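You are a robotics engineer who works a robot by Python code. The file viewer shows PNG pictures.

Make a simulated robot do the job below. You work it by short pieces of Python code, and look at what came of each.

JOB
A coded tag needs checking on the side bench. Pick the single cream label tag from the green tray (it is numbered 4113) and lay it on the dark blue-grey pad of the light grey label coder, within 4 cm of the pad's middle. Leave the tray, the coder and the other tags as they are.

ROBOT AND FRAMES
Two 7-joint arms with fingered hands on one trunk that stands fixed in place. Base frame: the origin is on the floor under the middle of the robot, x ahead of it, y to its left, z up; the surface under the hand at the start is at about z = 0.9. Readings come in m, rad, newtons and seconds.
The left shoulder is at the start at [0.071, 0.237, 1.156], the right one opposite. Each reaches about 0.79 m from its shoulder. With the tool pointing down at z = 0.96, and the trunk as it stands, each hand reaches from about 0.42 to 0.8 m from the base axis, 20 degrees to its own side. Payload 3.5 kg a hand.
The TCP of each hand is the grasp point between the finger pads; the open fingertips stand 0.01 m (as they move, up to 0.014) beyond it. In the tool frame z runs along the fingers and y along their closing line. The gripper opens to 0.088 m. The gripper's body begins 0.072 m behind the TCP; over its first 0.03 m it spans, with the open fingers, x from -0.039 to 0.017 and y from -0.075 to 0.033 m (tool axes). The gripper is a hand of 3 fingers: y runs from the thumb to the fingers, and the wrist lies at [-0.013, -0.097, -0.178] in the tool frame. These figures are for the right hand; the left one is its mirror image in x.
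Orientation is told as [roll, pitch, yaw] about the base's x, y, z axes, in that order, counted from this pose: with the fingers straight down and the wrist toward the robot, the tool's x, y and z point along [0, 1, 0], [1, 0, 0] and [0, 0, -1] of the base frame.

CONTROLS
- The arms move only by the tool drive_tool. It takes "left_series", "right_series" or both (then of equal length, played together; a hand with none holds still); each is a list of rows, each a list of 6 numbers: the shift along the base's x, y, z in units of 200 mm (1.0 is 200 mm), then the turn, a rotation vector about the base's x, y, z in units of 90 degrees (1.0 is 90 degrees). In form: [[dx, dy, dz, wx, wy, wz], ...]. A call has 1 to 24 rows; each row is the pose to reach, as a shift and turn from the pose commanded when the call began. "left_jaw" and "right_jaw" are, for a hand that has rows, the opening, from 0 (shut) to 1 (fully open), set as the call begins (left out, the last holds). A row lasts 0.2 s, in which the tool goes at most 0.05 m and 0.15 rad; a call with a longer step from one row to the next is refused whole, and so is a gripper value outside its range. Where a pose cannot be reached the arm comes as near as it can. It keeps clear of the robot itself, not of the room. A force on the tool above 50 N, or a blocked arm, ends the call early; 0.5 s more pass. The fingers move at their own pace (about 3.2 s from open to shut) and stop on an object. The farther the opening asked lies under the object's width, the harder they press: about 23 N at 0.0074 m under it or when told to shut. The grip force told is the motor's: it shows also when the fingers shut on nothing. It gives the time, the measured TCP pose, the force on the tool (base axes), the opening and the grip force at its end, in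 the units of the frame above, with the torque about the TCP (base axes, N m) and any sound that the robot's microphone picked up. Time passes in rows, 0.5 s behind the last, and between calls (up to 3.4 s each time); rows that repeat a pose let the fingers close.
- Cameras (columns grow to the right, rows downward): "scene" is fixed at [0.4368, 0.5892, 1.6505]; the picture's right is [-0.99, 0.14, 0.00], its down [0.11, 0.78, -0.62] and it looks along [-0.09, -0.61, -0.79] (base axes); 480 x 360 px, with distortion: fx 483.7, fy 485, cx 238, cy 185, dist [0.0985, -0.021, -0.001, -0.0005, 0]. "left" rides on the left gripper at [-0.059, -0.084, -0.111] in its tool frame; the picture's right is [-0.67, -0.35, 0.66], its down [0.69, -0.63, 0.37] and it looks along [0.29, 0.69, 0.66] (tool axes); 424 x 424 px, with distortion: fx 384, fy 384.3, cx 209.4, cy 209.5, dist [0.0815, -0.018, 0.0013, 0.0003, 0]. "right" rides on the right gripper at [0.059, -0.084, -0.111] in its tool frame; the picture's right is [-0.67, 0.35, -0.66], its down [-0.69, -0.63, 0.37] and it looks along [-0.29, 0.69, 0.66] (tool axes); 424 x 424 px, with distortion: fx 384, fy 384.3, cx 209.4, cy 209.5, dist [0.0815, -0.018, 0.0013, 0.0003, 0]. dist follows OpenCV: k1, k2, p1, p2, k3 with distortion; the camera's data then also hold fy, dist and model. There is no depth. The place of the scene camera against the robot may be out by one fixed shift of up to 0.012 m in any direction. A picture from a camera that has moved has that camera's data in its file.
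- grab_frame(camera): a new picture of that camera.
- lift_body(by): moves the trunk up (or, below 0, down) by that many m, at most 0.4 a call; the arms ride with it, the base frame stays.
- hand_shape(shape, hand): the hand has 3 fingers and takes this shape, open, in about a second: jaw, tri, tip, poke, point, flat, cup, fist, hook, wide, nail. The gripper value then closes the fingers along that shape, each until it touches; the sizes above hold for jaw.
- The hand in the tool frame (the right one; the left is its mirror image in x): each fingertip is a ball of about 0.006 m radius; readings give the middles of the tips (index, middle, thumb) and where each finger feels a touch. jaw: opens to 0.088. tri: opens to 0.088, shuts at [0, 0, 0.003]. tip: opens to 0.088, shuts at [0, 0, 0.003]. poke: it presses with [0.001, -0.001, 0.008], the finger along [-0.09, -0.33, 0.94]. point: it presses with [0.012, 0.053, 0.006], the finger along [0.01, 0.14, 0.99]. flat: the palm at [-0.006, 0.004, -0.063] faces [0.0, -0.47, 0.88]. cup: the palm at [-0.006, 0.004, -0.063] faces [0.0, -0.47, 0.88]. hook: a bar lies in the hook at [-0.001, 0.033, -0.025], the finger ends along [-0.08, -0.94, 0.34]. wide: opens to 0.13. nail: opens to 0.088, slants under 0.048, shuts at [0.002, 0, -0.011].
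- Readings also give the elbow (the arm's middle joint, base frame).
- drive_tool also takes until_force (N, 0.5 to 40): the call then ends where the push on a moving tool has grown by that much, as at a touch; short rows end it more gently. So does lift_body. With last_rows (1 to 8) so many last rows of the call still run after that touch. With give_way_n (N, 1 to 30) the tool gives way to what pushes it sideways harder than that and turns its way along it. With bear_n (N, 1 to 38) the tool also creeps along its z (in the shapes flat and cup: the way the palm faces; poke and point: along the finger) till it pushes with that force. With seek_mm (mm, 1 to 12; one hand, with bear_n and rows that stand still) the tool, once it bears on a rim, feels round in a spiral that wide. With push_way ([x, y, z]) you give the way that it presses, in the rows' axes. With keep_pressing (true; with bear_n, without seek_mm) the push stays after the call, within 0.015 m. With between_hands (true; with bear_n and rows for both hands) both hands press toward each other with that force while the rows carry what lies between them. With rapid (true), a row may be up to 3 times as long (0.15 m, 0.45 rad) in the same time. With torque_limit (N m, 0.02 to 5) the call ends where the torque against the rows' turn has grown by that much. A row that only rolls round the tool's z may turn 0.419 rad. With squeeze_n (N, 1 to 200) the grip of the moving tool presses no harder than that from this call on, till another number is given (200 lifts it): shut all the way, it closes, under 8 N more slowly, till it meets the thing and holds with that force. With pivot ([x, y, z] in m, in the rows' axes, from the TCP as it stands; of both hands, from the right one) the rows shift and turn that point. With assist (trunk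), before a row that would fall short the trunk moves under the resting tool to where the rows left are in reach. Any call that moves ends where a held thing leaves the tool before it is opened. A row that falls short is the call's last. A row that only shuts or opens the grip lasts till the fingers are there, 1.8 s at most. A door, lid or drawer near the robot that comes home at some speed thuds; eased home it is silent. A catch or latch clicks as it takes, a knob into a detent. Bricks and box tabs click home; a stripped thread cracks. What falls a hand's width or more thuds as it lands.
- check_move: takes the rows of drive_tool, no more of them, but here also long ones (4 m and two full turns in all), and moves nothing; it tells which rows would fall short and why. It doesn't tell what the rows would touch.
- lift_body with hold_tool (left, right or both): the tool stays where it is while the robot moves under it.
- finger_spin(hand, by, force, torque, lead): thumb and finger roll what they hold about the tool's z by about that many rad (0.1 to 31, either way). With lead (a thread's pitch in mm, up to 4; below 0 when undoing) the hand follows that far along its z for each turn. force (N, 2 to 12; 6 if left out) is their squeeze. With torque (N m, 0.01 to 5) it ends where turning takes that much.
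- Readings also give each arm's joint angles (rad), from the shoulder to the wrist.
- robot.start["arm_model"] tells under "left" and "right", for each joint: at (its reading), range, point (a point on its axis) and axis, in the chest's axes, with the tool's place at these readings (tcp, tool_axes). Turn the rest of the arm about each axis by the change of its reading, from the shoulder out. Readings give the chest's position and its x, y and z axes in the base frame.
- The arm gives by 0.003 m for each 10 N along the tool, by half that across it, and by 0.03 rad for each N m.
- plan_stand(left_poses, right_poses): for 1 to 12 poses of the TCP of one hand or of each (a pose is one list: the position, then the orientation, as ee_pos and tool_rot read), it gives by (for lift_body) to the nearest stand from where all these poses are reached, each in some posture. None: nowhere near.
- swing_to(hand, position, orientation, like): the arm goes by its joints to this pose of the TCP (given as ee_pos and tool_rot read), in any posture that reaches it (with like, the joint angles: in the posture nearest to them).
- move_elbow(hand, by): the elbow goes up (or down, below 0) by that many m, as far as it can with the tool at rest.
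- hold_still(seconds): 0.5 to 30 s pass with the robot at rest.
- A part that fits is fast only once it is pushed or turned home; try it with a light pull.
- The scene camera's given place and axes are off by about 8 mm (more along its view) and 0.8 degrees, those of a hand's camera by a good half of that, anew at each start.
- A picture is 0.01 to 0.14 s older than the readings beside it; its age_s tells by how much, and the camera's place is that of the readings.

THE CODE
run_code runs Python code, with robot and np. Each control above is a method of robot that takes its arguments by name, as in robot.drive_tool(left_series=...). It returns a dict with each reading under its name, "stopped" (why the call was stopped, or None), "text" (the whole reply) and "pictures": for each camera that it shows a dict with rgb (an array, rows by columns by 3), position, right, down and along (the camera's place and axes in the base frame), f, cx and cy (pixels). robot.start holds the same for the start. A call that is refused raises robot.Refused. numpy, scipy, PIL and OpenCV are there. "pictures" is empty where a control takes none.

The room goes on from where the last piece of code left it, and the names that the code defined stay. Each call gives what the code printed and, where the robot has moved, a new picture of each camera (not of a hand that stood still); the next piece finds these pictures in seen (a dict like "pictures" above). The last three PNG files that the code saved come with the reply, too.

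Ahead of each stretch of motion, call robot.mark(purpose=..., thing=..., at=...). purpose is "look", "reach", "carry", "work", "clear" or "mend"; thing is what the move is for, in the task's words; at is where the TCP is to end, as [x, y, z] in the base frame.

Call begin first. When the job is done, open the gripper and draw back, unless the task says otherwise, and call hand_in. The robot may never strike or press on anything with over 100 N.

Request:
begin()

```text
The code runs in /workdir/runs/start0.
time: 0.0
left_ee_pos: [0.4298, 0.3126, 1.1665]
left_tool_rot: [-0.001, -0.001, 0.0]
left_force: [0.6, 0.9, -0.8]
left_torque: [-0.04, 0.01, 0.0]
left_opening: 0.0877
left_grasp_force: 0.0
left_shape: jaw
left_fingertips: [[-0.0045, 0.0495, 0.0019], [0.0088, 0.05, 0.0027], [-0.0007, -0.0498, 0.0012]]
left_joint angles: [1.206, 1.705, -0.438, 2.136, 2.161, -1.812, 1.412]
left_elbow: [0.1492, 0.5178, 1.2353]
right_ee_pos: [0.4053, 0.0076, 1.1912]
right_tool_rot: [0.0, 0.002, 0.0]
right_force: [-0.2, 0.6, 0.4]
right_torque: [0.02, 0.01, 0.04]
right_opening: 0.0878
right_grasp_force: 0.2
right_shape: jaw
right_fingertips: [[0.0054, 0.0493, 0.0017], [-0.0092, 0.0504, 0.0035], [-0.0008, -0.0505, 0.0012]]
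right_joint angles: [2.419, 0.838, -1.475, 1.944, -2.002, 1.756, -2.054]
right_elbow: [0.2781, -0.2938, 1.3882]
trunk travel left (down, up): [-0.228, 0.227]
chest position: [0.0135, 0.0018, 1.1504]
chest axes: [[0.9903, -0.0004, -0.1393], [0.0002, 1.0, -0.0013], [0.1393, 0.0012, 0.9903]]
at 0 s; pictures: scene, right, left
```

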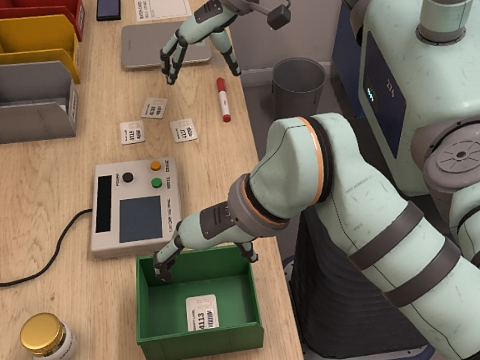

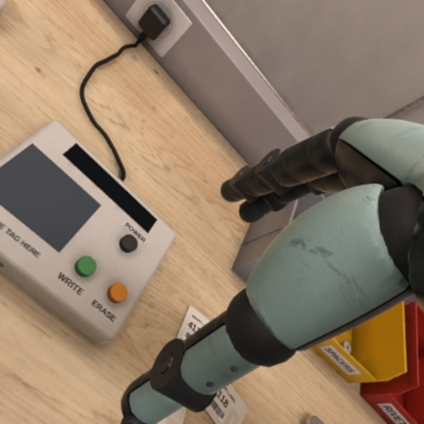

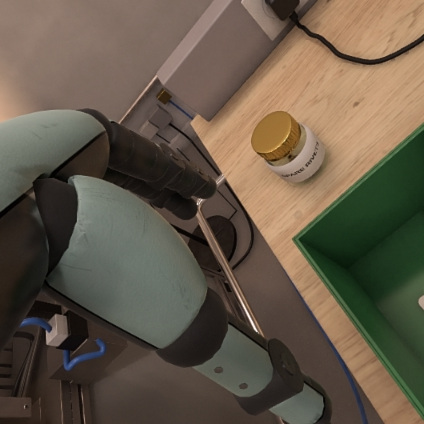

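```python
import cv2, json
from PIL import Image
print(robot.start.keys())
P=robot.start['pictures']
for k,p in P.items():
    print(k,{a:b for a,b in p.items() if a!='rgb'})
def save(img,name,s=3,box=None):
    if box: img=img[box[1]:box[3],box[0]:box[2]]
    Image.fromarray(cv2.resize(img,None,fx=s,fy=s,interpolation=cv2.INTER_CUBIC)).save(name)
save(P['scene']['rgb'],'a.png',3)
save(P['scene']['rgb'],'b.png',6,(110,230,290,360))
print(robot.start['arm_model'])
```

```text
dict_keys(['stopped', 'text', 'time', 'left_ee_pos', 'left_tool_rot', 'left_force', 'left_torque', 'left_opening', 'left_grasp_force', 'left_shape', 'left_fingertips', 'left_joint angles', 'left_elbow', 'right_ee_pos', 'right_tool_rot', 'right_force', 'right_torque', 'right_opening', 'right_grasp_force', 'right_shape', 'right_fingertips', 'right_joint angles', 'right_elbow', 'trunk travel left (down, up)', 'chest position', 'chest axes', 'pictures', 'arm_model'])
scene {'position': array([0.4368, 0.5892, 1.6505]), 'right': array([-0.9899,  0.1418,  0.    ]), 'down': array([ 0.1115,  0.7783, -0.6179]), 'along': array([-0.0876, -0.6117, -0.7863]), 'f': 483.7, 'cx': 238.0, 'cy': 185.0, 'fy': 485.0, 'dist': array([ 0.0985, -0.021 , -0.001 , -0.0005,  0.    ]), 'model': 'radial', 'age_s': 0.047}
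right {'position': array([0.3221, 0.067 , 1.3035]), 'right': array([ 0.3494, -0.6699,  0.655 ]), 'down': array([-0.6312, -0.685 , -0.3638]), 'along': array([ 0.6925, -0.2863, -0.6622]), 'f': 384.0, 'cx': 209.4, 'cy': 209.5, 'fy': 384.3, 'dist': array([ 0.0815, -0.018 ,  0.0013,  0.0003,  0.    ]), 'model': 'radial', 'age_s': 0.025}
left {'position': array([0.3454, 0.2539, 1.2783]), 'right': array([-0.3481, -0.6722, -0.6535]), 'down': array([-0.6303,  0.6838, -0.3675]), 'along': array([ 0.694 ,  0.2839, -0.6617]), 'f': 384.0, 'cx': 209.4, 'cy': 209.5, 'fy': 384.3, 'dist': array([ 0.0815, -0.018 ,  0.0013,  0.0003,  0.    ]), 'model': 'radial', 'age_s': 0.026}
{'left': {'at': [1.20585, 1.70536, -0.43773, 2.13716, 2.16159, -1.81165, 1.41197], 'range': [[-1.15192, 2.96706], [-0.40143, 2.56563], [-2.56563, 2.56563], [0.03491, 2.51327], [-2.86234, 2.86234], [-2.86234, 2.86234], [-3.00197, 3.00197]], 'point': [[0.0369, 0.1716, 0.0011], [0.0554, 0.2352, 0.0135], [0.0693, 0.3218, 0.0349], [0.1221, 0.5162, 0.1035], [0.1843, 0.4671, 0.1576], [0.2852, 0.3222, 0.2389], [0.3242, 0.3223, 0.2001]], 'axis': [[0.0009, -0.955, -0.2967], [0.3547, -0.2771, 0.893], [-0.1531, -0.9594, -0.2369], [0.6851, 0.0698, -0.7251], [-0.5189, 0.7454, -0.4185], [-0.9577, -0.1376, -0.2529], [-0.7085, -0.0012, 0.7058]], 'slides': [False, False, False, False, False, False, False], 'tcp': [0.4062, 0.3098, 0.0765], 'tool_axes': [[-0.001, 1.0, 0.0008], [0.99, 0.0008, 0.1411], [0.1411, 0.0009, -0.99]]}, 'right': {'at': [2.41972, 0.83706, -1.47463, 1.94517, -2.00242, 1.7551, -2.05513], 'range': [[-1.15192, 2.96706], [-0.40143, 2.56563], [-2.56563, 2.56563], [0.03491, 2.51327], [-2.86234, 2.86234], [-2.86234, 2.86234], [-3.00197, 3.00197]], 'point': [[0.0369, -0.1744, 0.0007], [0.05, -0.2316, 0.0339], [0.1011, -0.2586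, 0.1034], [0.228, -0.2942, 0.2704], [0.2495, -0.2015, 0.2821], [0.2571, -0.0086, 0.2591], [0.296, -0.0085, 0.2203]], 'axis': [[-0.0006, -0.9557, 0.2943], [0.7523, -0.1944, -0.6296], [0.5658, -0.2991, 0.7684], [-0.7812, 0.1037, 0.6156], [0.0386, 0.9923, -0.1182], [-0.1877, 0.4048, -0.8949], [0.7078, 0.002, -0.7064]], 'slides': [False, False, False, False, False, False, False], 'tcp': [0.3779, 0.0045, 0.0966], 'tool_axes': [[-0.0008, 1.0, 0.002], [0.9901, 0.0005, 0.1401], [0.1401, 0.0021, -0.9901]]}}
at 0 s; pictures: a.png, b.png
```

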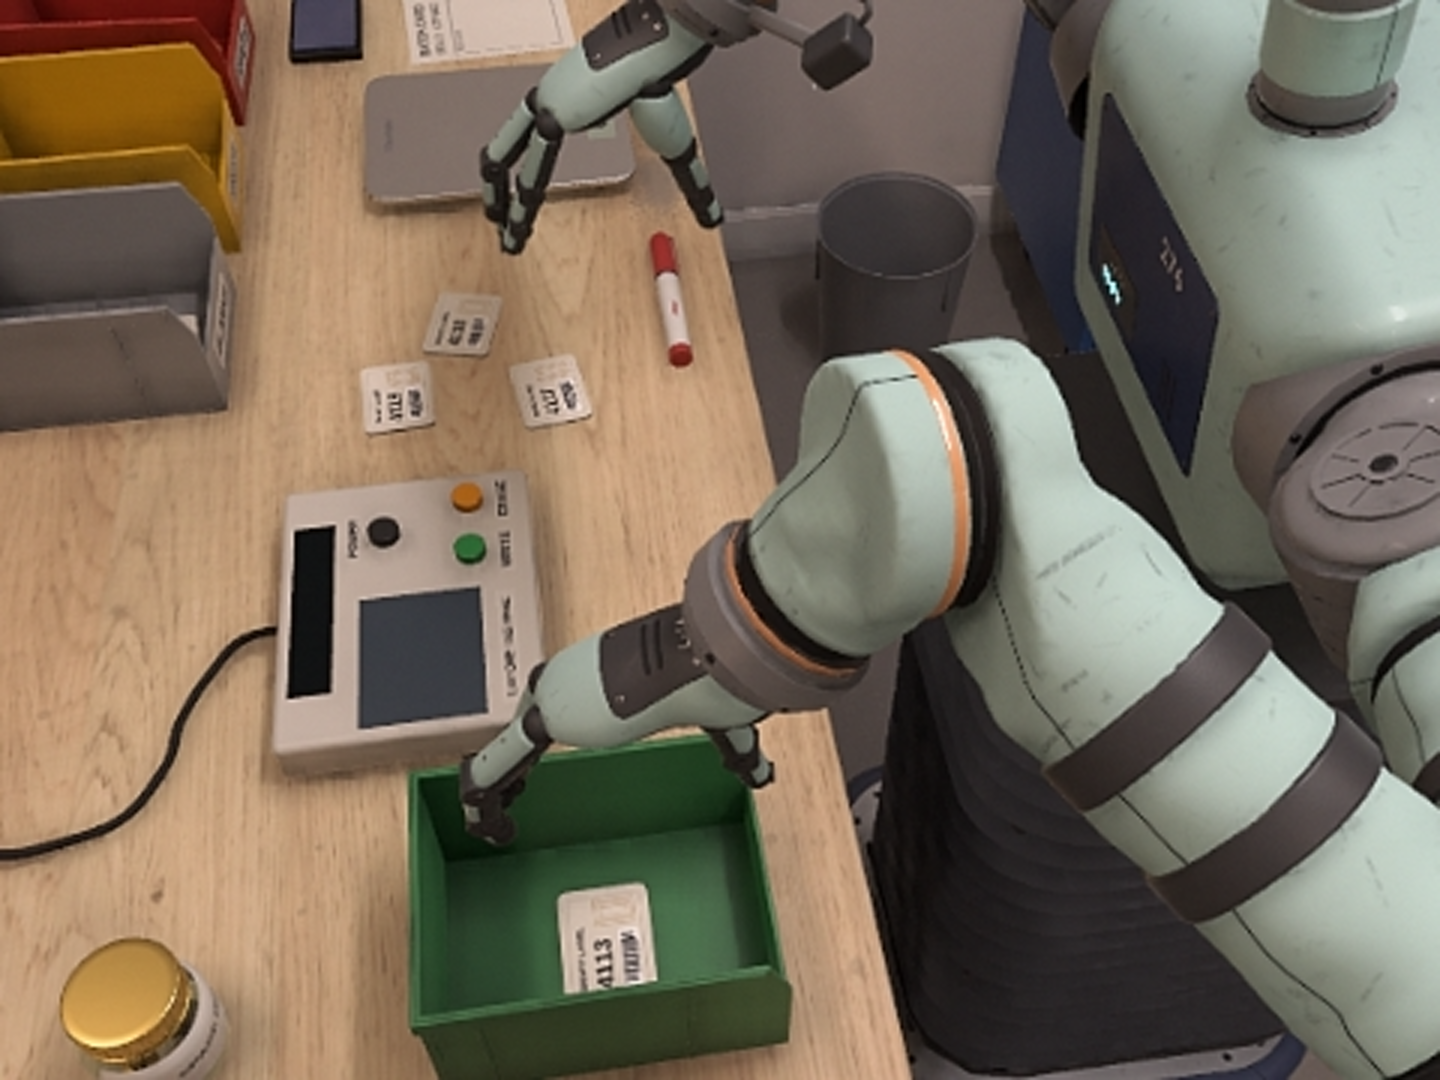

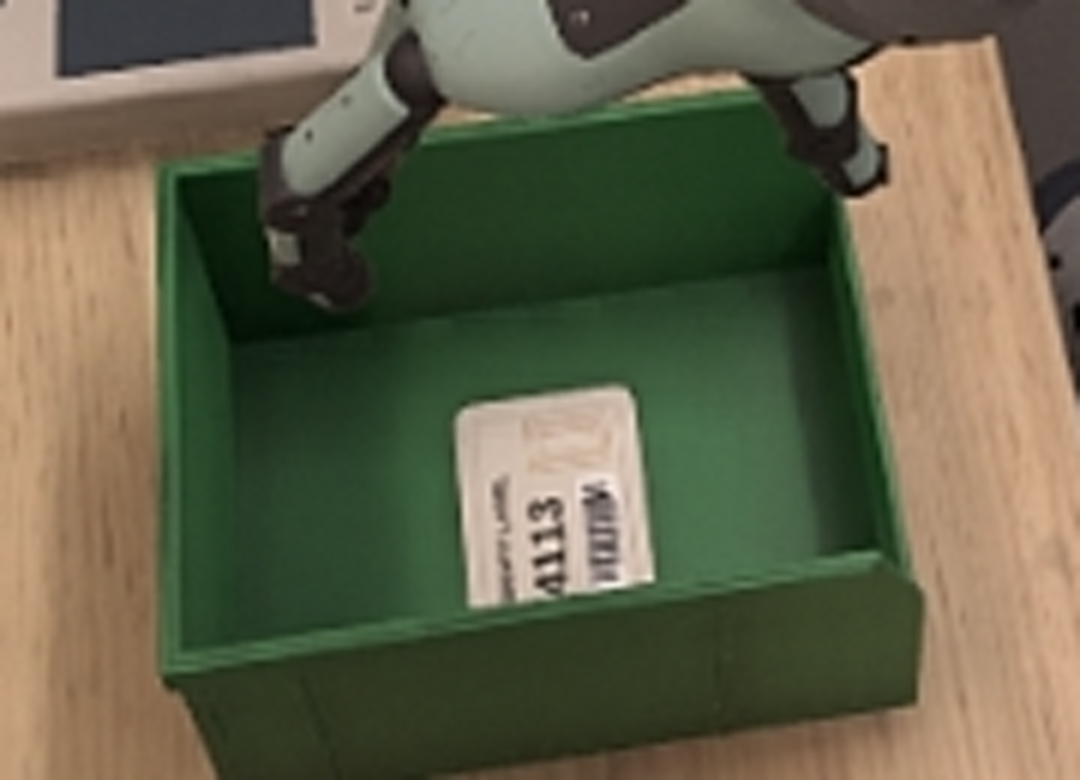

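```python
def K(p): return np.array([[p['f'],0,p['cx']],[0,p['fy'],p['cy']],[0,0,1.]])
def Rm(p): return np.array([p['right'],p['down'],p['along']])
def ray(p,u,v):
    n=cv2.undistortPoints(np.array([[[u,v]]],float),K(p),np.array(p['dist']))[0,0]
    d=Rm(p).T@np.array([n[0],n[1],1]); return np.array(p['position']),d/np.linalg.norm(d)
def onz(p,u,v,z):
    o,d=ray(p,u,v); return o+d*(z-o[2])/d[2]
def proj(p,X):
    X=np.atleast_2d(np.array(X,float)); c=(X-p['position'])@Rm(p).T
    return cv2.projectPoints(c,np.zeros(3),np.zeros(3),K(p),np.array(p['dist']))[0][:,0]
def tri(*obs):
    A=np.zeros((3,3));b=np.zeros(3);rs=[ray(*o) for o in obs]
    for o,d in rs:
        M=np.eye(3)-np.outer(d,d);A+=M;b+=M@o
    X=np.linalg.solve(A,b)
    return X,[np.linalg.norm(np.cross(X-o,d)) for o,d in rs]
np.set_printoptions(precision=4,suppress=True)
save(P['right']['rgb'],'a.png',3)
save(P['left']['rgb'],'b.png',3)
save(P['scene']['rgb'],'c.png',6,(70,80,250,280))
```

```text
at 0 s; pictures: a.png, b.png, c.png
```

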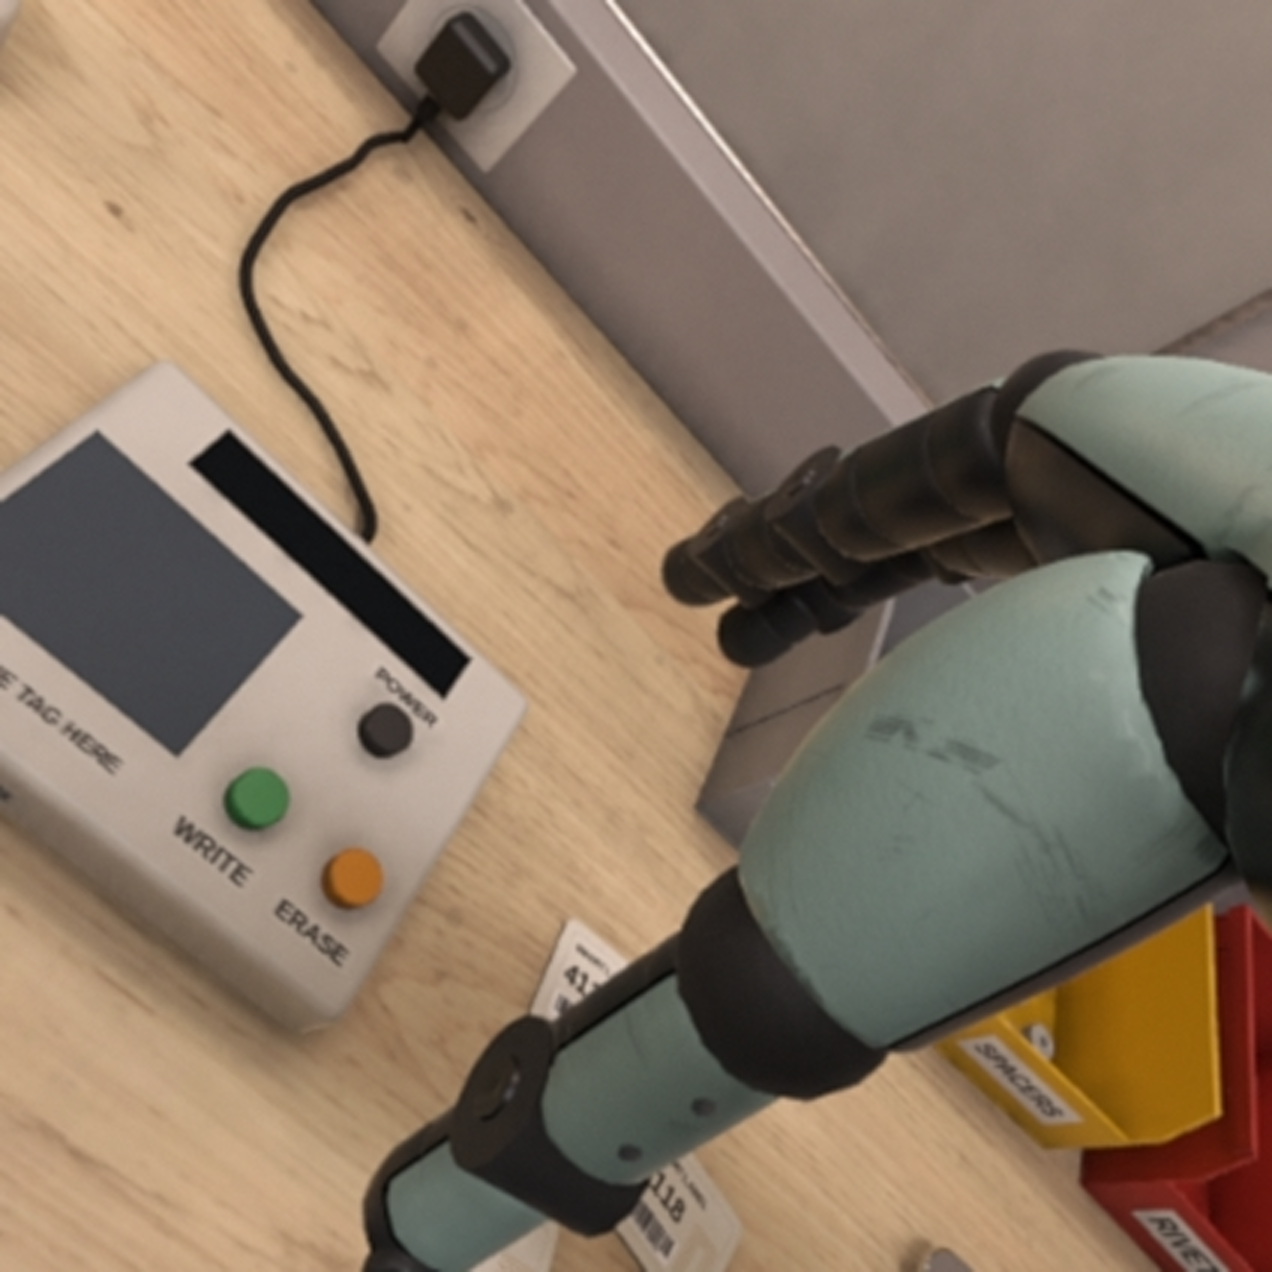

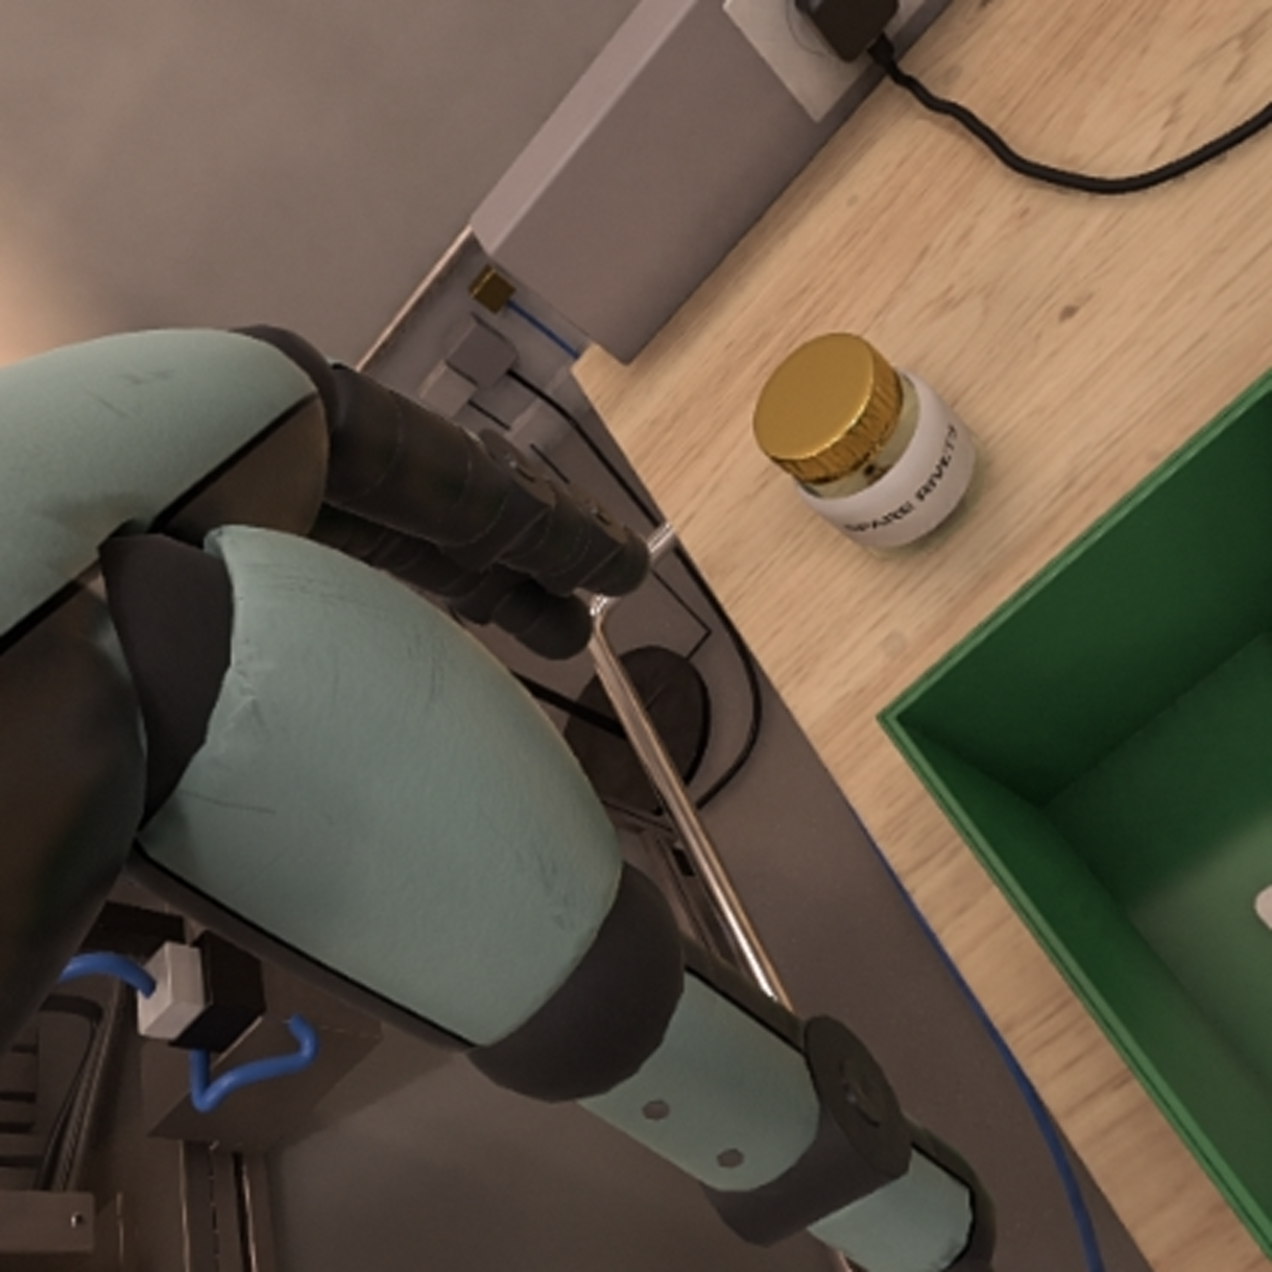

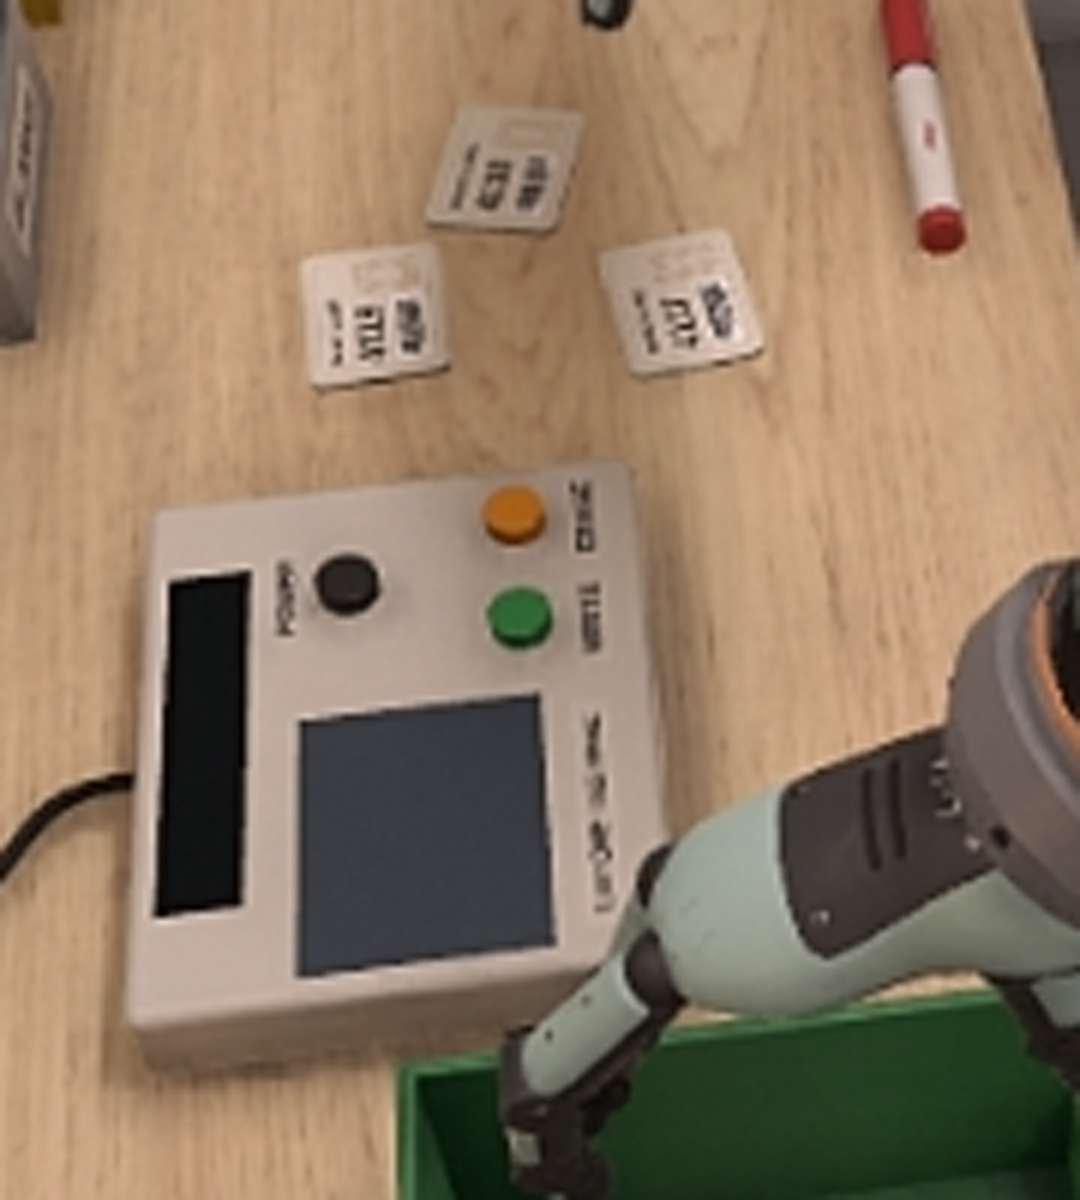

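```python
S,R_,L=P['scene'],P['right'],P['left']
def px(X,Y,s,o=(0,0)): return ((X+.5)/s-.5+o[0],(Y+.5)/s-.5+o[1])
c=lambda X,Y:(S,*px(X,Y,6,(70,80)))
b=lambda X,Y:(S,*px(X,Y,6,(110,230)))
a=lambda X,Y:(S,*px(X,Y,3))
r=lambda X,Y:(R_,*px(X,Y,3))
l=lambda X,Y:(L,*px(X,Y,3))
for n,o in dict(pad1=(c(300,721),r(302,616)),pad2=(c(540,694),r(178,757)),pad3=(c(297,977),r(98,431)),
  green=(c(520,612),r(257,797)),orange=(c(514,510),r(353,877)),black=(c(347,581),r(385,729)),
  disp1=(c(169,582),r(471,659)),disp2=(c(156,917),r(229,429)),
  tagc=(c(314,391),r(571,918)),
  trayTop=(b(163,668),l(879,716)),lid=(a(122,993),l(815,395)),knot=(a(157,893),l(1068,313),r(115,209)),binc=(a(226,409),r(696,808))).items():
    print(n,*tri(*o))
for z in (0.9,0.905):
  print(z)
  for n,o in dict(t1=b(453,407),t2=b(632,381),t3=b(468,607),t4=b(655,580),fl1=b(232,345),fl2=b(828,265),flL=l(1043,805),tagL=l(1255,900),outb=b(917,703),o1=c(300,258),o2=c(435,240),o3=c(451,370),o4=c(314,391)).items(): print(n,onz(*o,z))
for z in (0.97,0.98):
  for n,o in dict(a=b(163,668),b=b(160,165),c=b(875,555),d=b(760,88)).items(): print(n,onz(*o,z))
for h in ('left','right'):
  e=np.array(robot.start[h+'_ee_pos']);T=np.array([[0,1,0],[1,0,0],[0,0,-1]])
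  print(h,(proj(S,e+np.array(robot.start[h+'_fingertips'])@T)+.5)*3)
```

```text
pad1 [0.58   0.0309 0.9347] [np.float64(0.0050188346749610625), np.float64(0.005018834674961198)]
pad2 [0.5077 0.0298 0.9319] [np.float64(0.004541027037343724), np.float64(0.004541027037343675)]
pad3 [0.5799 0.1237 0.9355] [np.float64(0.004760700263790995), np.float64(0.004760700263791116)]
green [0.5114 0.0022 0.9389] [np.float64(0.004152024510069291), np.float64(0.004152024510069213)]
orange [ 0.5117 -0.0413  0.9382] [np.float64(0.004422188306899814), np.float64(0.004422188306899884)]
black [ 0.5647 -0.0191  0.9389] [np.float64(0.0048083869489481), np.float64(0.004808386948947971)]
disp1 [ 0.621  -0.0317  0.9342] [np.float64(0.0056297477298842755), np.float64(0.005629747729884211)]
disp2 [0.6199 0.097  0.936 ] [np.float64(0.005139542949946727), np.float64(0.005139542949946768)]
tagc [ 0.5836 -0.1456  0.8973] [np.float64(0.006710125163559519), np.float64(0.006710125163559448)]
trayTop [0.5417 0.3217 0.9891] [np.float64(0.0030959103359574024), np.float64(0.003095910335957448)]
lid [0.68   0.2747 0.9703] [np.float64(0.005899384815855252), np.float64(0.005899384815855074)]
knot [0.6915 0.1881 0.9008] [np.float64(0.005909880986318738), np.float64(0.006268569849321342), np.float64(0.005483284455191815)]
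binc [ 0.6795 -0.1812  0.9008] [np.float64(0.0064775474304658515), np.float64(0.00647754743046574)]
0.9
t1 [0.4737 0.2274 0.9   ]
t2 [0.4239 0.2269 0.9   ]
t3 [0.4738 0.2841 0.9   ]
t4 [0.4241 0.2841 0.9   ]
fl1 [0.5335 0.1997 0.9   ]
fl2 [0.3643 0.1995 0.9   ]
flL [0.5351 0.313  0.9   ]
tagL [0.4722 0.2831 0.9   ]
outb [0.3608 0.3259 0.9   ]
o1 [ 0.5838 -0.2016  0.9   ]
o2 [ 0.5355 -0.2045  0.9   ]
o3 [ 0.5316 -0.1386  0.9   ]
o4 [ 0.5789 -0.135   0.9   ]
0.905
t1 [0.4735 0.2298 0.905 ]
t2 [0.424  0.2293 0.905 ]
t3 [0.4735 0.2861 0.905 ]
t4 [0.4242 0.2861 0.905 ]
fl1 [0.5329 0.2023 0.905 ]
fl2 [0.3648 0.2021 0.905 ]
flL [0.5326 0.3122 0.905 ]
tagL [0.4705 0.2827 0.905 ]
outb [0.3613 0.3276 0.905 ]
o1 [ 0.5829 -0.1964  0.905 ]
o2 [ 0.5349 -0.1992  0.905 ]
o3 [ 0.531  -0.1337  0.905 ]
o4 [ 0.5779 -0.1302  0.905 ]
a [0.5422 0.3163 0.97  ]
b [0.5421 0.1811 0.97  ]
c [0.3718 0.314  0.97  ]
d [0.3812 0.1807 0.97  ]
a [0.5407 0.3203 0.98  ]
b [0.5405 0.1871 0.98  ]
c [0.3727 0.318  0.98  ]
d [0.382  0.1867 0.98  ]
left [[498.4681 785.341 ]
 [499.0371 818.0404]
 [759.6716 759.9739]]
right [[511.9052 224.3059]
 [508.2857 208.2897]
 [712.6134 197.421 ]]
at 0 s; pictures: none, as the robot has not moved
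```

```python
from scipy.spatial.transform import Rotation as Rot
T0=np.array([[0,1,0],[1,0,0],[0,0,-1.]]).T
def toolR(rpy): return Rot.from_euler('xyz',rpy).as_matrix()@T0
def tips(rd,h): return np.array(rd[h+'_ee_pos'])+np.array(rd[h+'_fingertips'])@toolR(rd[h+'_tool_rot']).T
def avg(cam,n=6):
    fr=[robot.grab_frame(camera=cam) for i in range(n)]
    p=dict(fr[-1]['pictures'][cam]); p['rgb']=np.mean([f['pictures'][cam]['rgb'] for f in fr],0).astype(np.uint8); return p
def over(p,pts,name,s,box,rad=None):
    img=cv2.resize(p['rgb'][box[1]:box[3],box[0]:box[2]],None,fx=s,fy=s,interpolation=cv2.INTER_CUBIC).copy()
    for X in pts:
        q=(proj(p,X)[0]-box[:2]+.5)*s-.5
        rr=2 if rad is None else rad*p['f']/((X-p['position'])@p['along'])*s
        cv2.circle(img,(int(round(q[0])),int(round(q[1]))),int(rr),(255,0,0),1); print(name,q,rr)
    Image.fromarray(img).save(name)
over(S,tips(robot.start,'right'),'a.png',8,(150,0,300,100),0.006)
over(S,tips(robot.start,'left'),'b.png',8,(130,220,280,360),0.006)
over(L,tips(robot.start,'left'),'c.png',4,(140,150,424,424),0.006)
print((proj(R_,tips(robot.start,'right'))+.5)*3)
```

```text
a.png [164.6618 598.0825] 32.54205848253331
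a.png [155.0307 555.3796] 32.08108214340534
a.png [699.8135 525.5086] 32.00444576364859
b.png [288.6904 333.5428] 42.194824734540774
b.png [290.2113 420.7843] 42.78104099806209
b.png [985.2731 266.2658] 41.74685434273643
c.png [205.6396 192.8191] 50.21952064137706
c.png [137.3131 268.1642] 48.975601389284904
c.png [ 591.1287 1051.5987] 79.94191880647594
[[ 678.4581  597.6218]
 [ 731.735   659.5262]
 [ 398.2451 1266.8994]]
at 0 s; pictures: a.png, b.png, c.png
```

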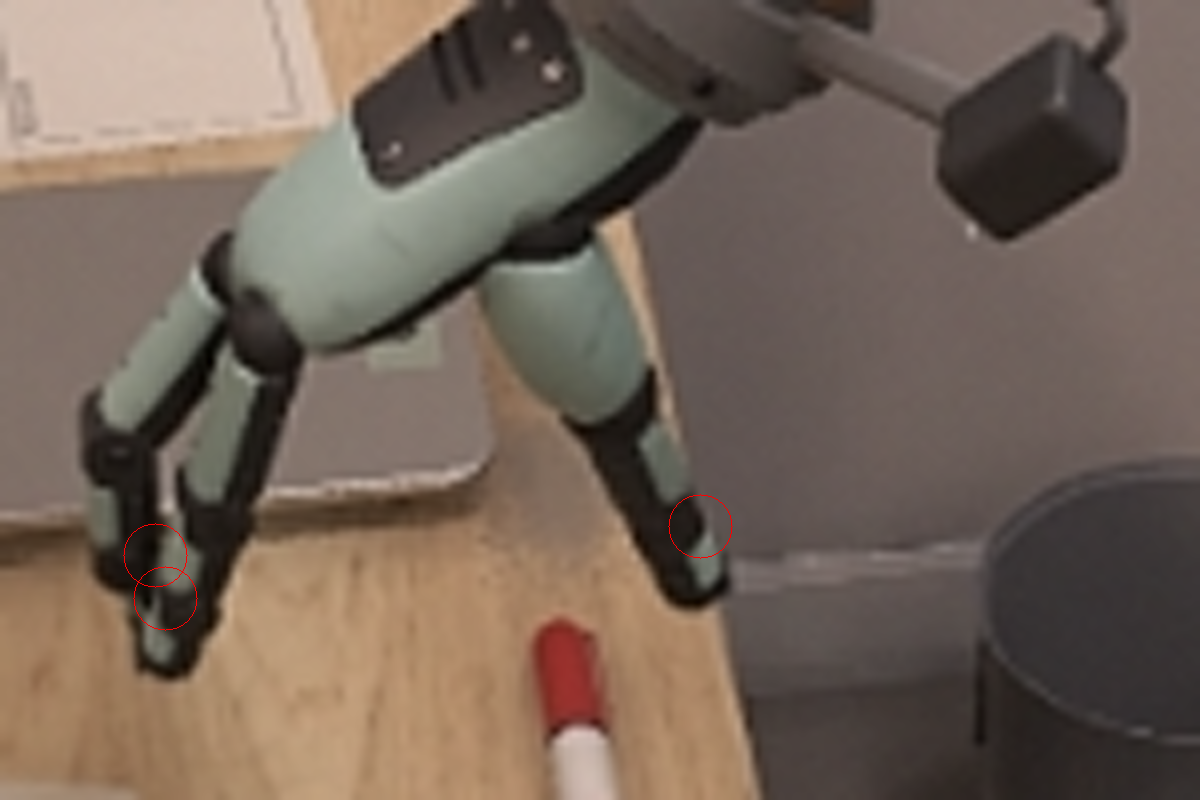

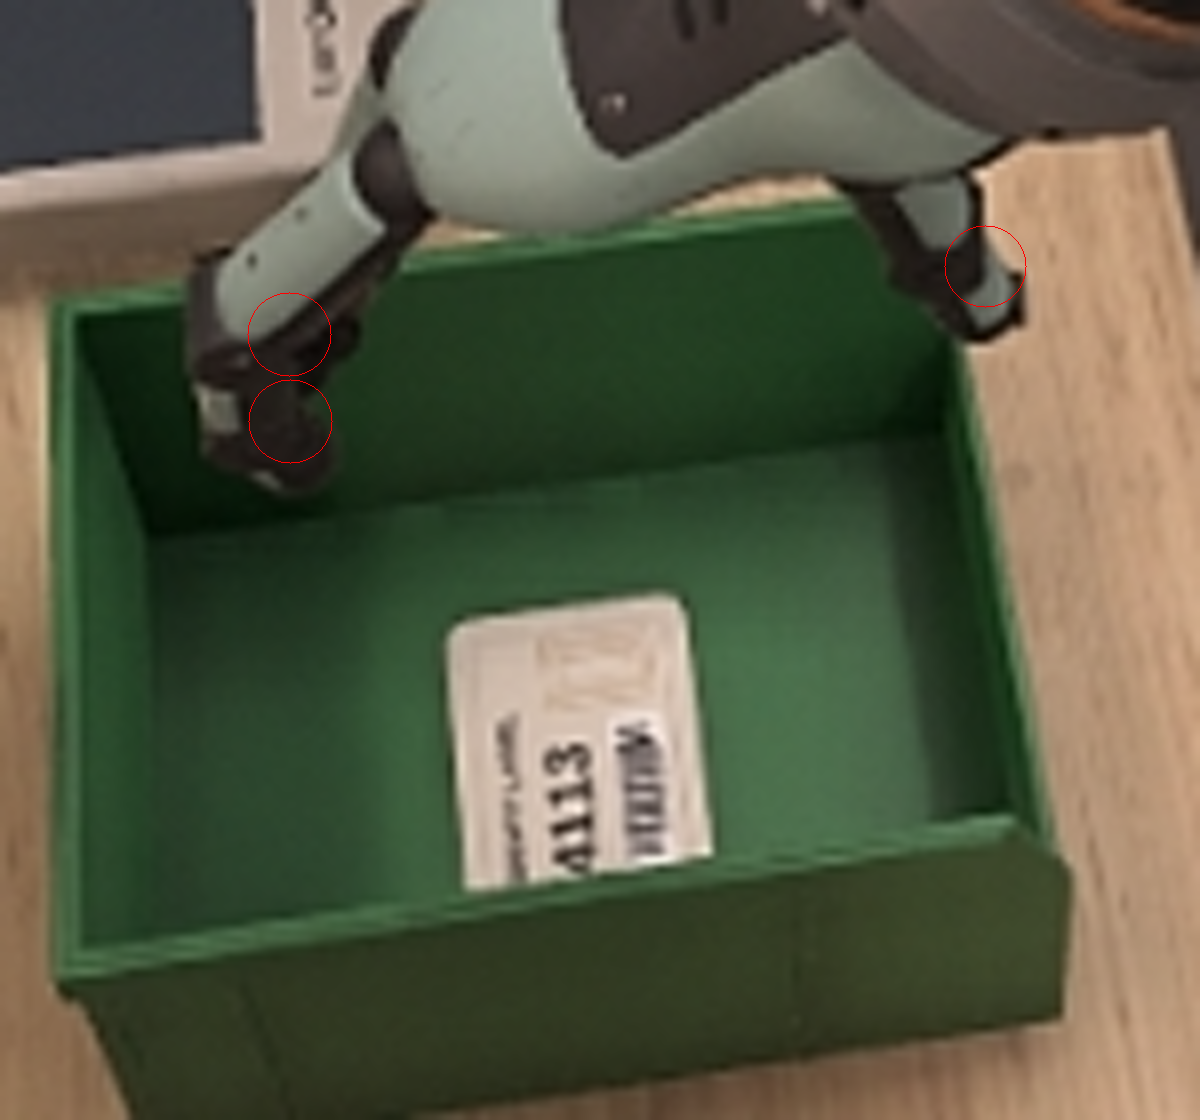

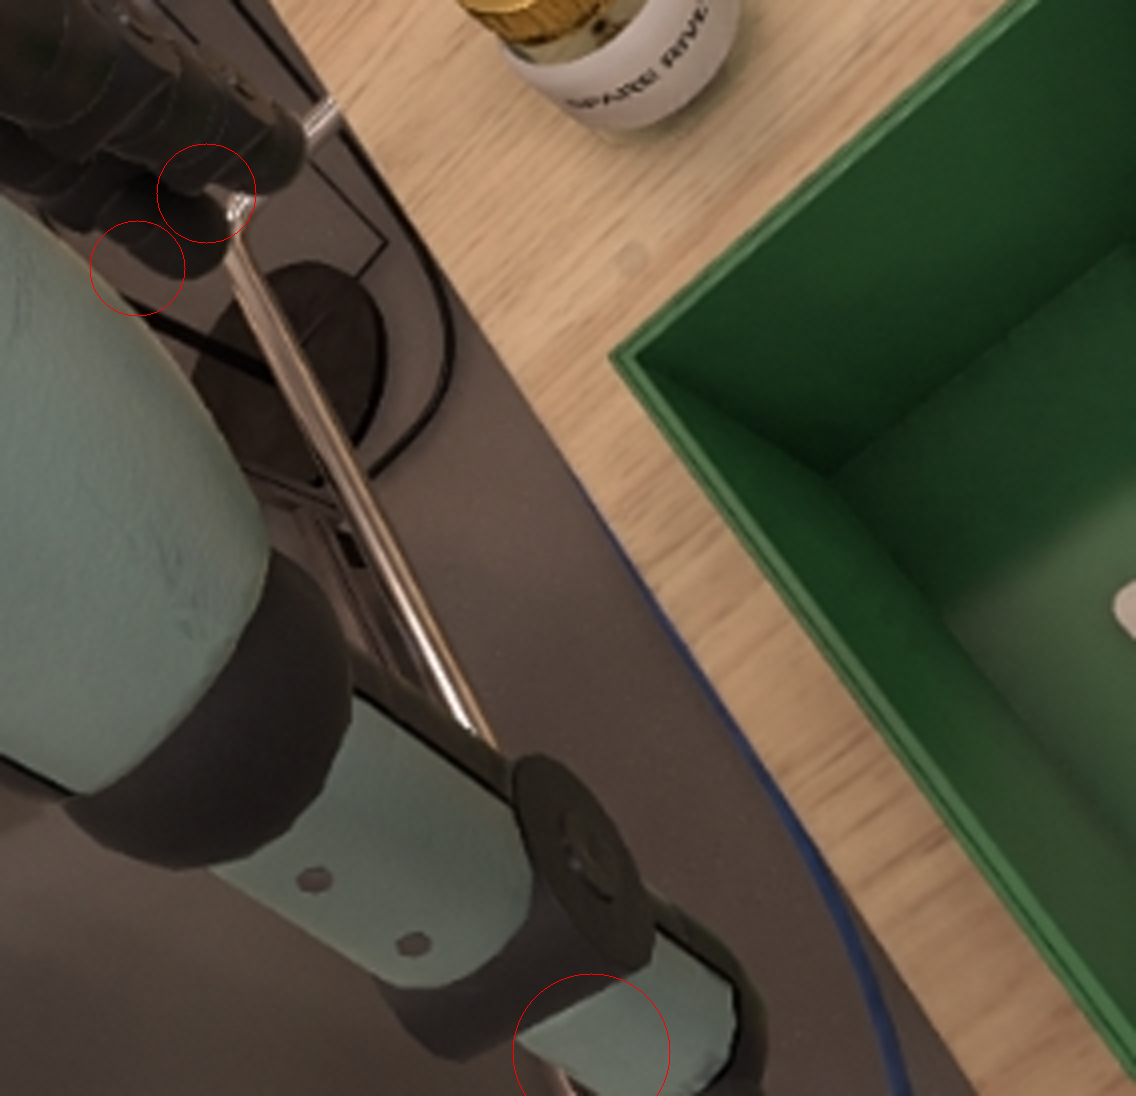

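```python
from scipy.optimize import least_squares
for k in P: P[k]['name']=k
def corr(p,q):
    i={'scene':0,'left':6,'right':12}[p['name']]
    M=Rm(p); n=dict(p); n['position']=np.array(p['position'])+M.T@q[i:i+3]
    M2=Rot.from_rotvec(q[i+3:i+6]).as_matrix()@M
    n['right'],n['down'],n['along']=M2; return n
tl,tr=tips(robot.start,'left'),tips(robot.start,'right')
known=[(tr[0],(S,*px(166,648,8,(150,0))),1),(tr[2],(S,*px(694,576,8,(150,0))),1),
 (tl[1],(S,*px(296,455,8,(130,220))),1),(tl[2],(S,*px(980,300,8,(130,220))),1),
 (tl[0],(L,*px(256,146,4,(140,150))),2),(tl[1],(L,*px(184,231,4,(140,150))),2),
 (tr[0],r(699,569),2),(tr[1],r(753,632),2)]
pts=dict(pad1=[c(300,721),r(302,616)],pad2=[c(540,694),r(178,757)],pad3=[c(297,977),r(98,431)],
  green=[c(520,612),r(257,797)],orange=[c(514,510),r(353,877)],black=[c(347,581),r(385,729)],
  disp1=[c(169,582),r(471,659)],disp2=[c(156,917),r(229,429)],
  trayTop=[b(163,662),l(879,716)],lid=[a(122,993),l(815,395)],knot=[a(157,893),l(1068,313),r(115,209)],binc=[a(226,409),r(696,808)],
  sock=[l(817,122),r(486,171)],sock2=[l(724,7),r(378,46)])
def bundle():
    names=list(pts); X0=np.array([tri(*pts[n])[0] for n in names])
    sig=np.array([.007,.007,.009]+[.009]*3+([.003,.003,.004]+[.005]*3)*2)
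    def f(v):
        q=v[:18];X=v[18:].reshape(-1,3);res=list(q/sig);cc={}
        def C(p):
            if id(p) not in cc: cc[id(p)]=corr(p,q)
            return cc[id(p)]
        for Y,(p,u,w),s in known: res+=list((proj(C(p),Y)[0]-[u,w])/s)
        for n,Y in zip(names,X):
            for p,u,w in pts[n]: res+=list((proj(C(p),Y)[0]-[u,w])/.6)
        return np.array(res)
    s=least_squares(f,np.r_[np.zeros(18),X0.ravel()],x_scale=.01)
    print('cost',s.cost,s.x[:18].reshape(3,6)); 
    for n,Y in zip(names,s.x[18:].reshape(-1,3)): print(n,Y)
    return s.x[:18]
q=bundle()
Sc,Lc=corr(S,q),corr(L,q)
for z in (0.905,):
  for n,o in dict(t1=b(453,407),t2=b(632,381),t3=b(468,607),t4=b(655,580),fl1=b(232,345),fl2=b(828,265),flL=l(1043,805),tagL=l(1252,900),outb=b(917,703),o1=c(300,258),o2=c(435,240),o3=c(451,368),o4=c(314,388)).items(): print(n,onz(corr(o[0],q),*o[1:],z))
for z in (0.98,):
  for n,o in dict(a=b(163,662),b=b(160,165),c=b(875,555),d=b(760,88)).items(): print(n,onz(Sc,*o[1:],z))
```

```text
cost 771.815559064777 [[-0.0179 -0.0042 -0.0075 -0.0035 -0.0311  0.0077]
 [-0.0051  0.0051  0.0389 -0.0038  0.003  -0.0108]
 [ 0.0014  0.007  -0.0334 -0.0276  0.0182 -0.0308]]
pad1 [0.5626 0.0487 0.9594]
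pad2 [0.4905 0.0475 0.9556]
pad3 [0.562  0.1417 0.9645]
green [0.4944 0.0195 0.9606]
orange [ 0.4948 -0.0242  0.9583]
black [ 0.5477 -0.0018  0.9607]
disp1 [ 0.6028 -0.0138  0.9575]
disp2 [0.6015 0.1151 0.9647]
trayTop [0.5341 0.3272 1.0176]
lid [0.6636 0.2857 0.9907]
knot [0.6677 0.2103 0.9344]
binc [ 0.6572 -0.159   0.9239]
sock [1.1876 0.1647 0.7278]
sock2 [0.8514 0.2025 0.9901]
t1 [0.4649 0.2251 0.905 ]
t2 [0.4148 0.2246 0.905 ]
t3 [0.4657 0.282  0.905 ]
t4 [0.4158 0.282  0.905 ]
fl1 [0.5243 0.1975 0.905 ]
fl2 [0.3543 0.1969 0.905 ]
flL [0.5473 0.3278 0.905 ]
tagL [0.4893 0.3012 0.905 ]
outb [0.3524 0.3242 0.905 ]
o1 [ 0.5691 -0.2032  0.905 ]
o2 [ 0.521  -0.2069  0.905 ]
o3 [ 0.5179 -0.142   0.905 ]
o4 [ 0.565  -0.1382  0.905 ]
a [0.536  0.3147 0.98  ]
b [0.5341 0.1818 0.98  ]
c [0.366 0.314 0.98 ]
d [0.3738 0.1807 0.98  ]
at 0 s; pictures: none, as the robot has not moved
```

```python
del pts['sock2']; pts['sock']=[l(817,122),r(378,46)]
q=bundle()
Sc,Lc=corr(S,q),corr(L,q)
for z in (0.905,):
  for n,o in dict(t1=b(453,407),t2=b(632,381),t3=b(468,607),t4=b(655,580),fl1=b(232,345),fl2=b(828,265),flL=l(1043,805),tagL=l(1252,900),outb=b(917,703),o1=c(300,258),o2=c(435,240),o3=c(451,368),o4=c(314,388)).items(): print(n,onz(corr(o[0],q),*o[1:],z))
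for z in (0.98,):
  for n,o in dict(a=b(163,662),b=b(160,165),c=b(875,555),d=b(760,88)).items(): print(n,onz(Sc,*o[1:],z))
print(robot.plan_stand(left_poses=[[0.445,0.255,1.02,0,0,0],[0.445,0.255,0.91,0,0,0],[0.54,0.08,1.02,0,0,0],[0.54,0.08,0.94,0,0,0]])['text'])
e=np.array(robot.start['left_ee_pos'])
rows=[list((np.array(p)-e)/.2)+[0,0,0] for p in [[0.445,0.255,1.02],[0.445,0.255,0.91],[0.445,0.255,1.03],[0.54,0.08,1.03],[0.54,0.08,0.94]]]
print(robot.check_move(left_series=rows)['text'])
```

```text
cost 10.69375046186383 [[-0.0004 -0.006  -0.0105 -0.0007 -0.0022 -0.0011]
 [-0.0055  0.0043  0.0028  0.0009  0.0004  0.0025]
 [-0.0027  0.0042  0.0001 -0.0002  0.0032  0.0001]]
pad1 [0.5766 0.0287 0.9367]
pad2 [0.5036 0.0282 0.9363]
pad3 [0.577  0.1211 0.9365]
green [0.507  0.0011 0.9433]
orange [ 0.5072 -0.0417  0.9432]
black [ 0.5609 -0.0207  0.9416]
disp1 [ 0.6182 -0.0341  0.9355]
disp2 [0.6175 0.0944 0.9365]
trayTop [0.5377 0.3246 1.0014]
lid [0.6772 0.2785 0.9791]
knot [0.6913 0.1897 0.9002]
binc [ 0.6775 -0.1844  0.9011]
sock [0.8957 0.1897 0.9131]
t1 [0.473  0.2252 0.905 ]
t2 [0.4227 0.2248 0.905 ]
t3 [0.4732 0.2825 0.905 ]
t4 [0.423  0.2825 0.905 ]
fl1 [0.5333 0.1971 0.905 ]
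fl2 [0.3625 0.1972 0.905 ]
flL [0.5339 0.3197 0.905 ]
tagL [0.4723 0.2906 0.905 ]
outb [0.3592 0.3248 0.905 ]
o1 [ 0.5832 -0.2083  0.905 ]
o2 [ 0.5344 -0.2111  0.905 ]
o3 [ 0.5306 -0.1455  0.905 ]
o4 [ 0.5783 -0.1424  0.905 ]
a [0.5417 0.3152 0.98  ]
b [0.5413 0.181  0.98  ]
c [0.3707 0.3146 0.98  ]
d [0.3799 0.1809 0.98  ]
by: 0.0
every row is in reach
left fingertips at the last pose, as now bent (base frame): [[0.588, 0.074, 0.94], [0.589, 0.088, 0.939], [0.489, 0.079, 0.941]]
at 0 s; pictures: scene
```

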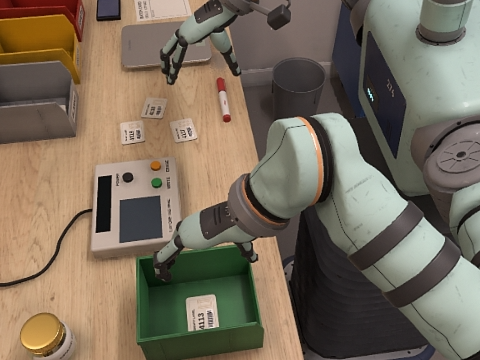

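```python
def ease(n):
    t=np.arange(1,n+1)/n; return (1-np.cos(np.pi*t))/2
cmd=np.array(robot.start['left_ee_pos'])
def line(d,n,w=(0,0,0)):
    return [[float(x) for x in np.r_[np.array(d)*s/.2,np.array(w)*s/(np.pi/2)]] for s in ease(n)]
robot.mark(purpose='reach',thing='cream label tag 4113',at=[0.448,0.258,0.912])
o=robot.hand_shape(shape='nail',hand='left'); print(o['text'])
goal=np.array([0.448,0.258,1.0])
o=robot.drive_tool(left_series=line(goal-cmd,9),left_jaw=0.72); cmd=goal
print(o['text']); o1=o
```

```text
time: 0.9
left_ee_pos: [0.4299, 0.3129, 1.1668]
left_tool_rot: [-0.001, 0.001, 0.0]
left_force: [-0.5, 0.7, 1.8]
left_torque: [-0.01, -0.02, 0.01]
left_opening: 0.088
left_grasp_force: 0.0
left_shape: nail
left_fingertips: [[-0.0015, 0.049, 0.0019], [0.007, -0.0031, -0.0348], [-0.0007, -0.0498, 0.0012]]
left_joint angles: [1.206, 1.705, -0.438, 2.135, 2.162, -1.812, 1.41]
left_elbow: [0.1492, 0.5178, 1.2353]
right_ee_pos: [0.4053, 0.0075, 1.1915]
right_tool_rot: [-0.002, 0.003, 0.0]
right_force: [0.9, -0.2, 0.5]
right_torque: [0.02, 0.0, -0.05]
right_opening: 0.0875
right_grasp_force: 0.0
right_shape: jaw
right_fingertips: [[0.0054, 0.0493, 0.0017], [-0.0092, 0.0504, 0.0035], [-0.0008, -0.0505, 0.0012]]
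right_joint angles: [2.421, 0.838, -1.475, 1.944, -2.002, 1.756, -2.058]
right_elbow: [0.2792, -0.2943, 1.3874]
trunk travel left (down, up): [-0.228, 0.227]
chest position: [0.0135, 0.0018, 1.1504]
chest axes: [[0.9903, -0.0001, -0.1393], [0.0, 1.0, -0.0012], [0.1393, 0.0012, 0.9903]]
time: 3.8
left_ee_pos: [0.4475, 0.2573, 1.003]
left_tool_rot: [-0.002, 0.001, 0.0]
left_force: [0.2, -1.0, -1.2]
left_torque: [0.02, 0.01, -0.03]
left_opening: 0.0634
left_grasp_force: 0.1
left_shape: nail
left_fingertips: [[0.0, 0.0379, -0.0017], [0.0071, -0.0034, -0.0382], [0.0003, -0.0378, -0.003]]
left_joint angles: [0.953, 1.445, -0.641, 2.337, 1.566, -1.649, 1.642]
left_elbow: [0.1982, 0.513, 1.1544]
right_ee_pos: [0.4053, 0.0075, 1.1914]
right_tool_rot: [-0.002, 0.003, 0.0]
right_force: [0.3, 0.0, -0.3]
right_torque: [-0.01, 0.02, 0.01]
right_opening: 0.0875
right_grasp_force: 0.0
right_shape: jaw
right_fingertips: [[0.0054, 0.0493, 0.0017], [-0.0092, 0.0504, 0.0035], [-0.0008, -0.0505, 0.0012]]
right_joint angles: [2.421, 0.836, -1.475, 1.944, -2.002, 1.756, -2.058]
right_elbow: [0.2792, -0.2943, 1.3874]
left joints allow a turn about the tool's z of: [2.094, -0.873]
trunk travel left (down, up): [-0.228, 0.227]
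chest position: [0.0137, 0.0017, 1.1505]
chest axes: [[0.9902, -0.0002, -0.1394], [0.0, 1.0, -0.0011], [0.1394, 0.0011, 0.9902]]
at 4 s; pictures: scene, left
```

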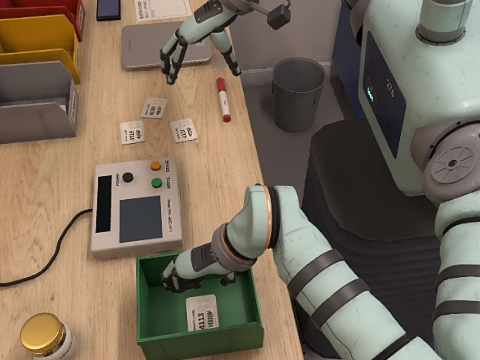

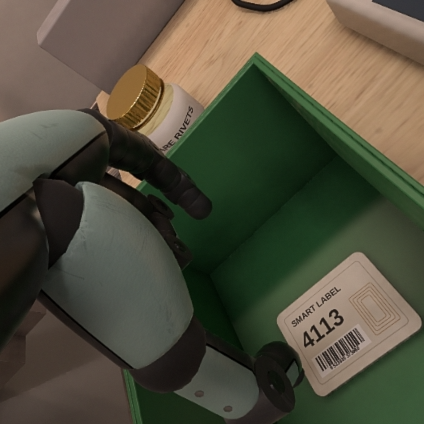

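```python
g=robot.grab_frame(camera='left'); print(g['text'])
L1=dict(g['pictures']['left']);L1['name']='left'; S1=dict(seen['scene']);S1['name']='scene'
print(L1['position'],seen['left']['position'])
save(L1['rgb'],'a.png',3)
save(L1['rgb'],'b.png',7,(254,240,424,410))
save(S1['rgb'],'c.png',6,(110,200,310,360))
```

```text
taken
[0.363  0.1985 1.1138] [0.363  0.1985 1.1138]
at 4 s; pictures: a.png, b.png, c.png
```

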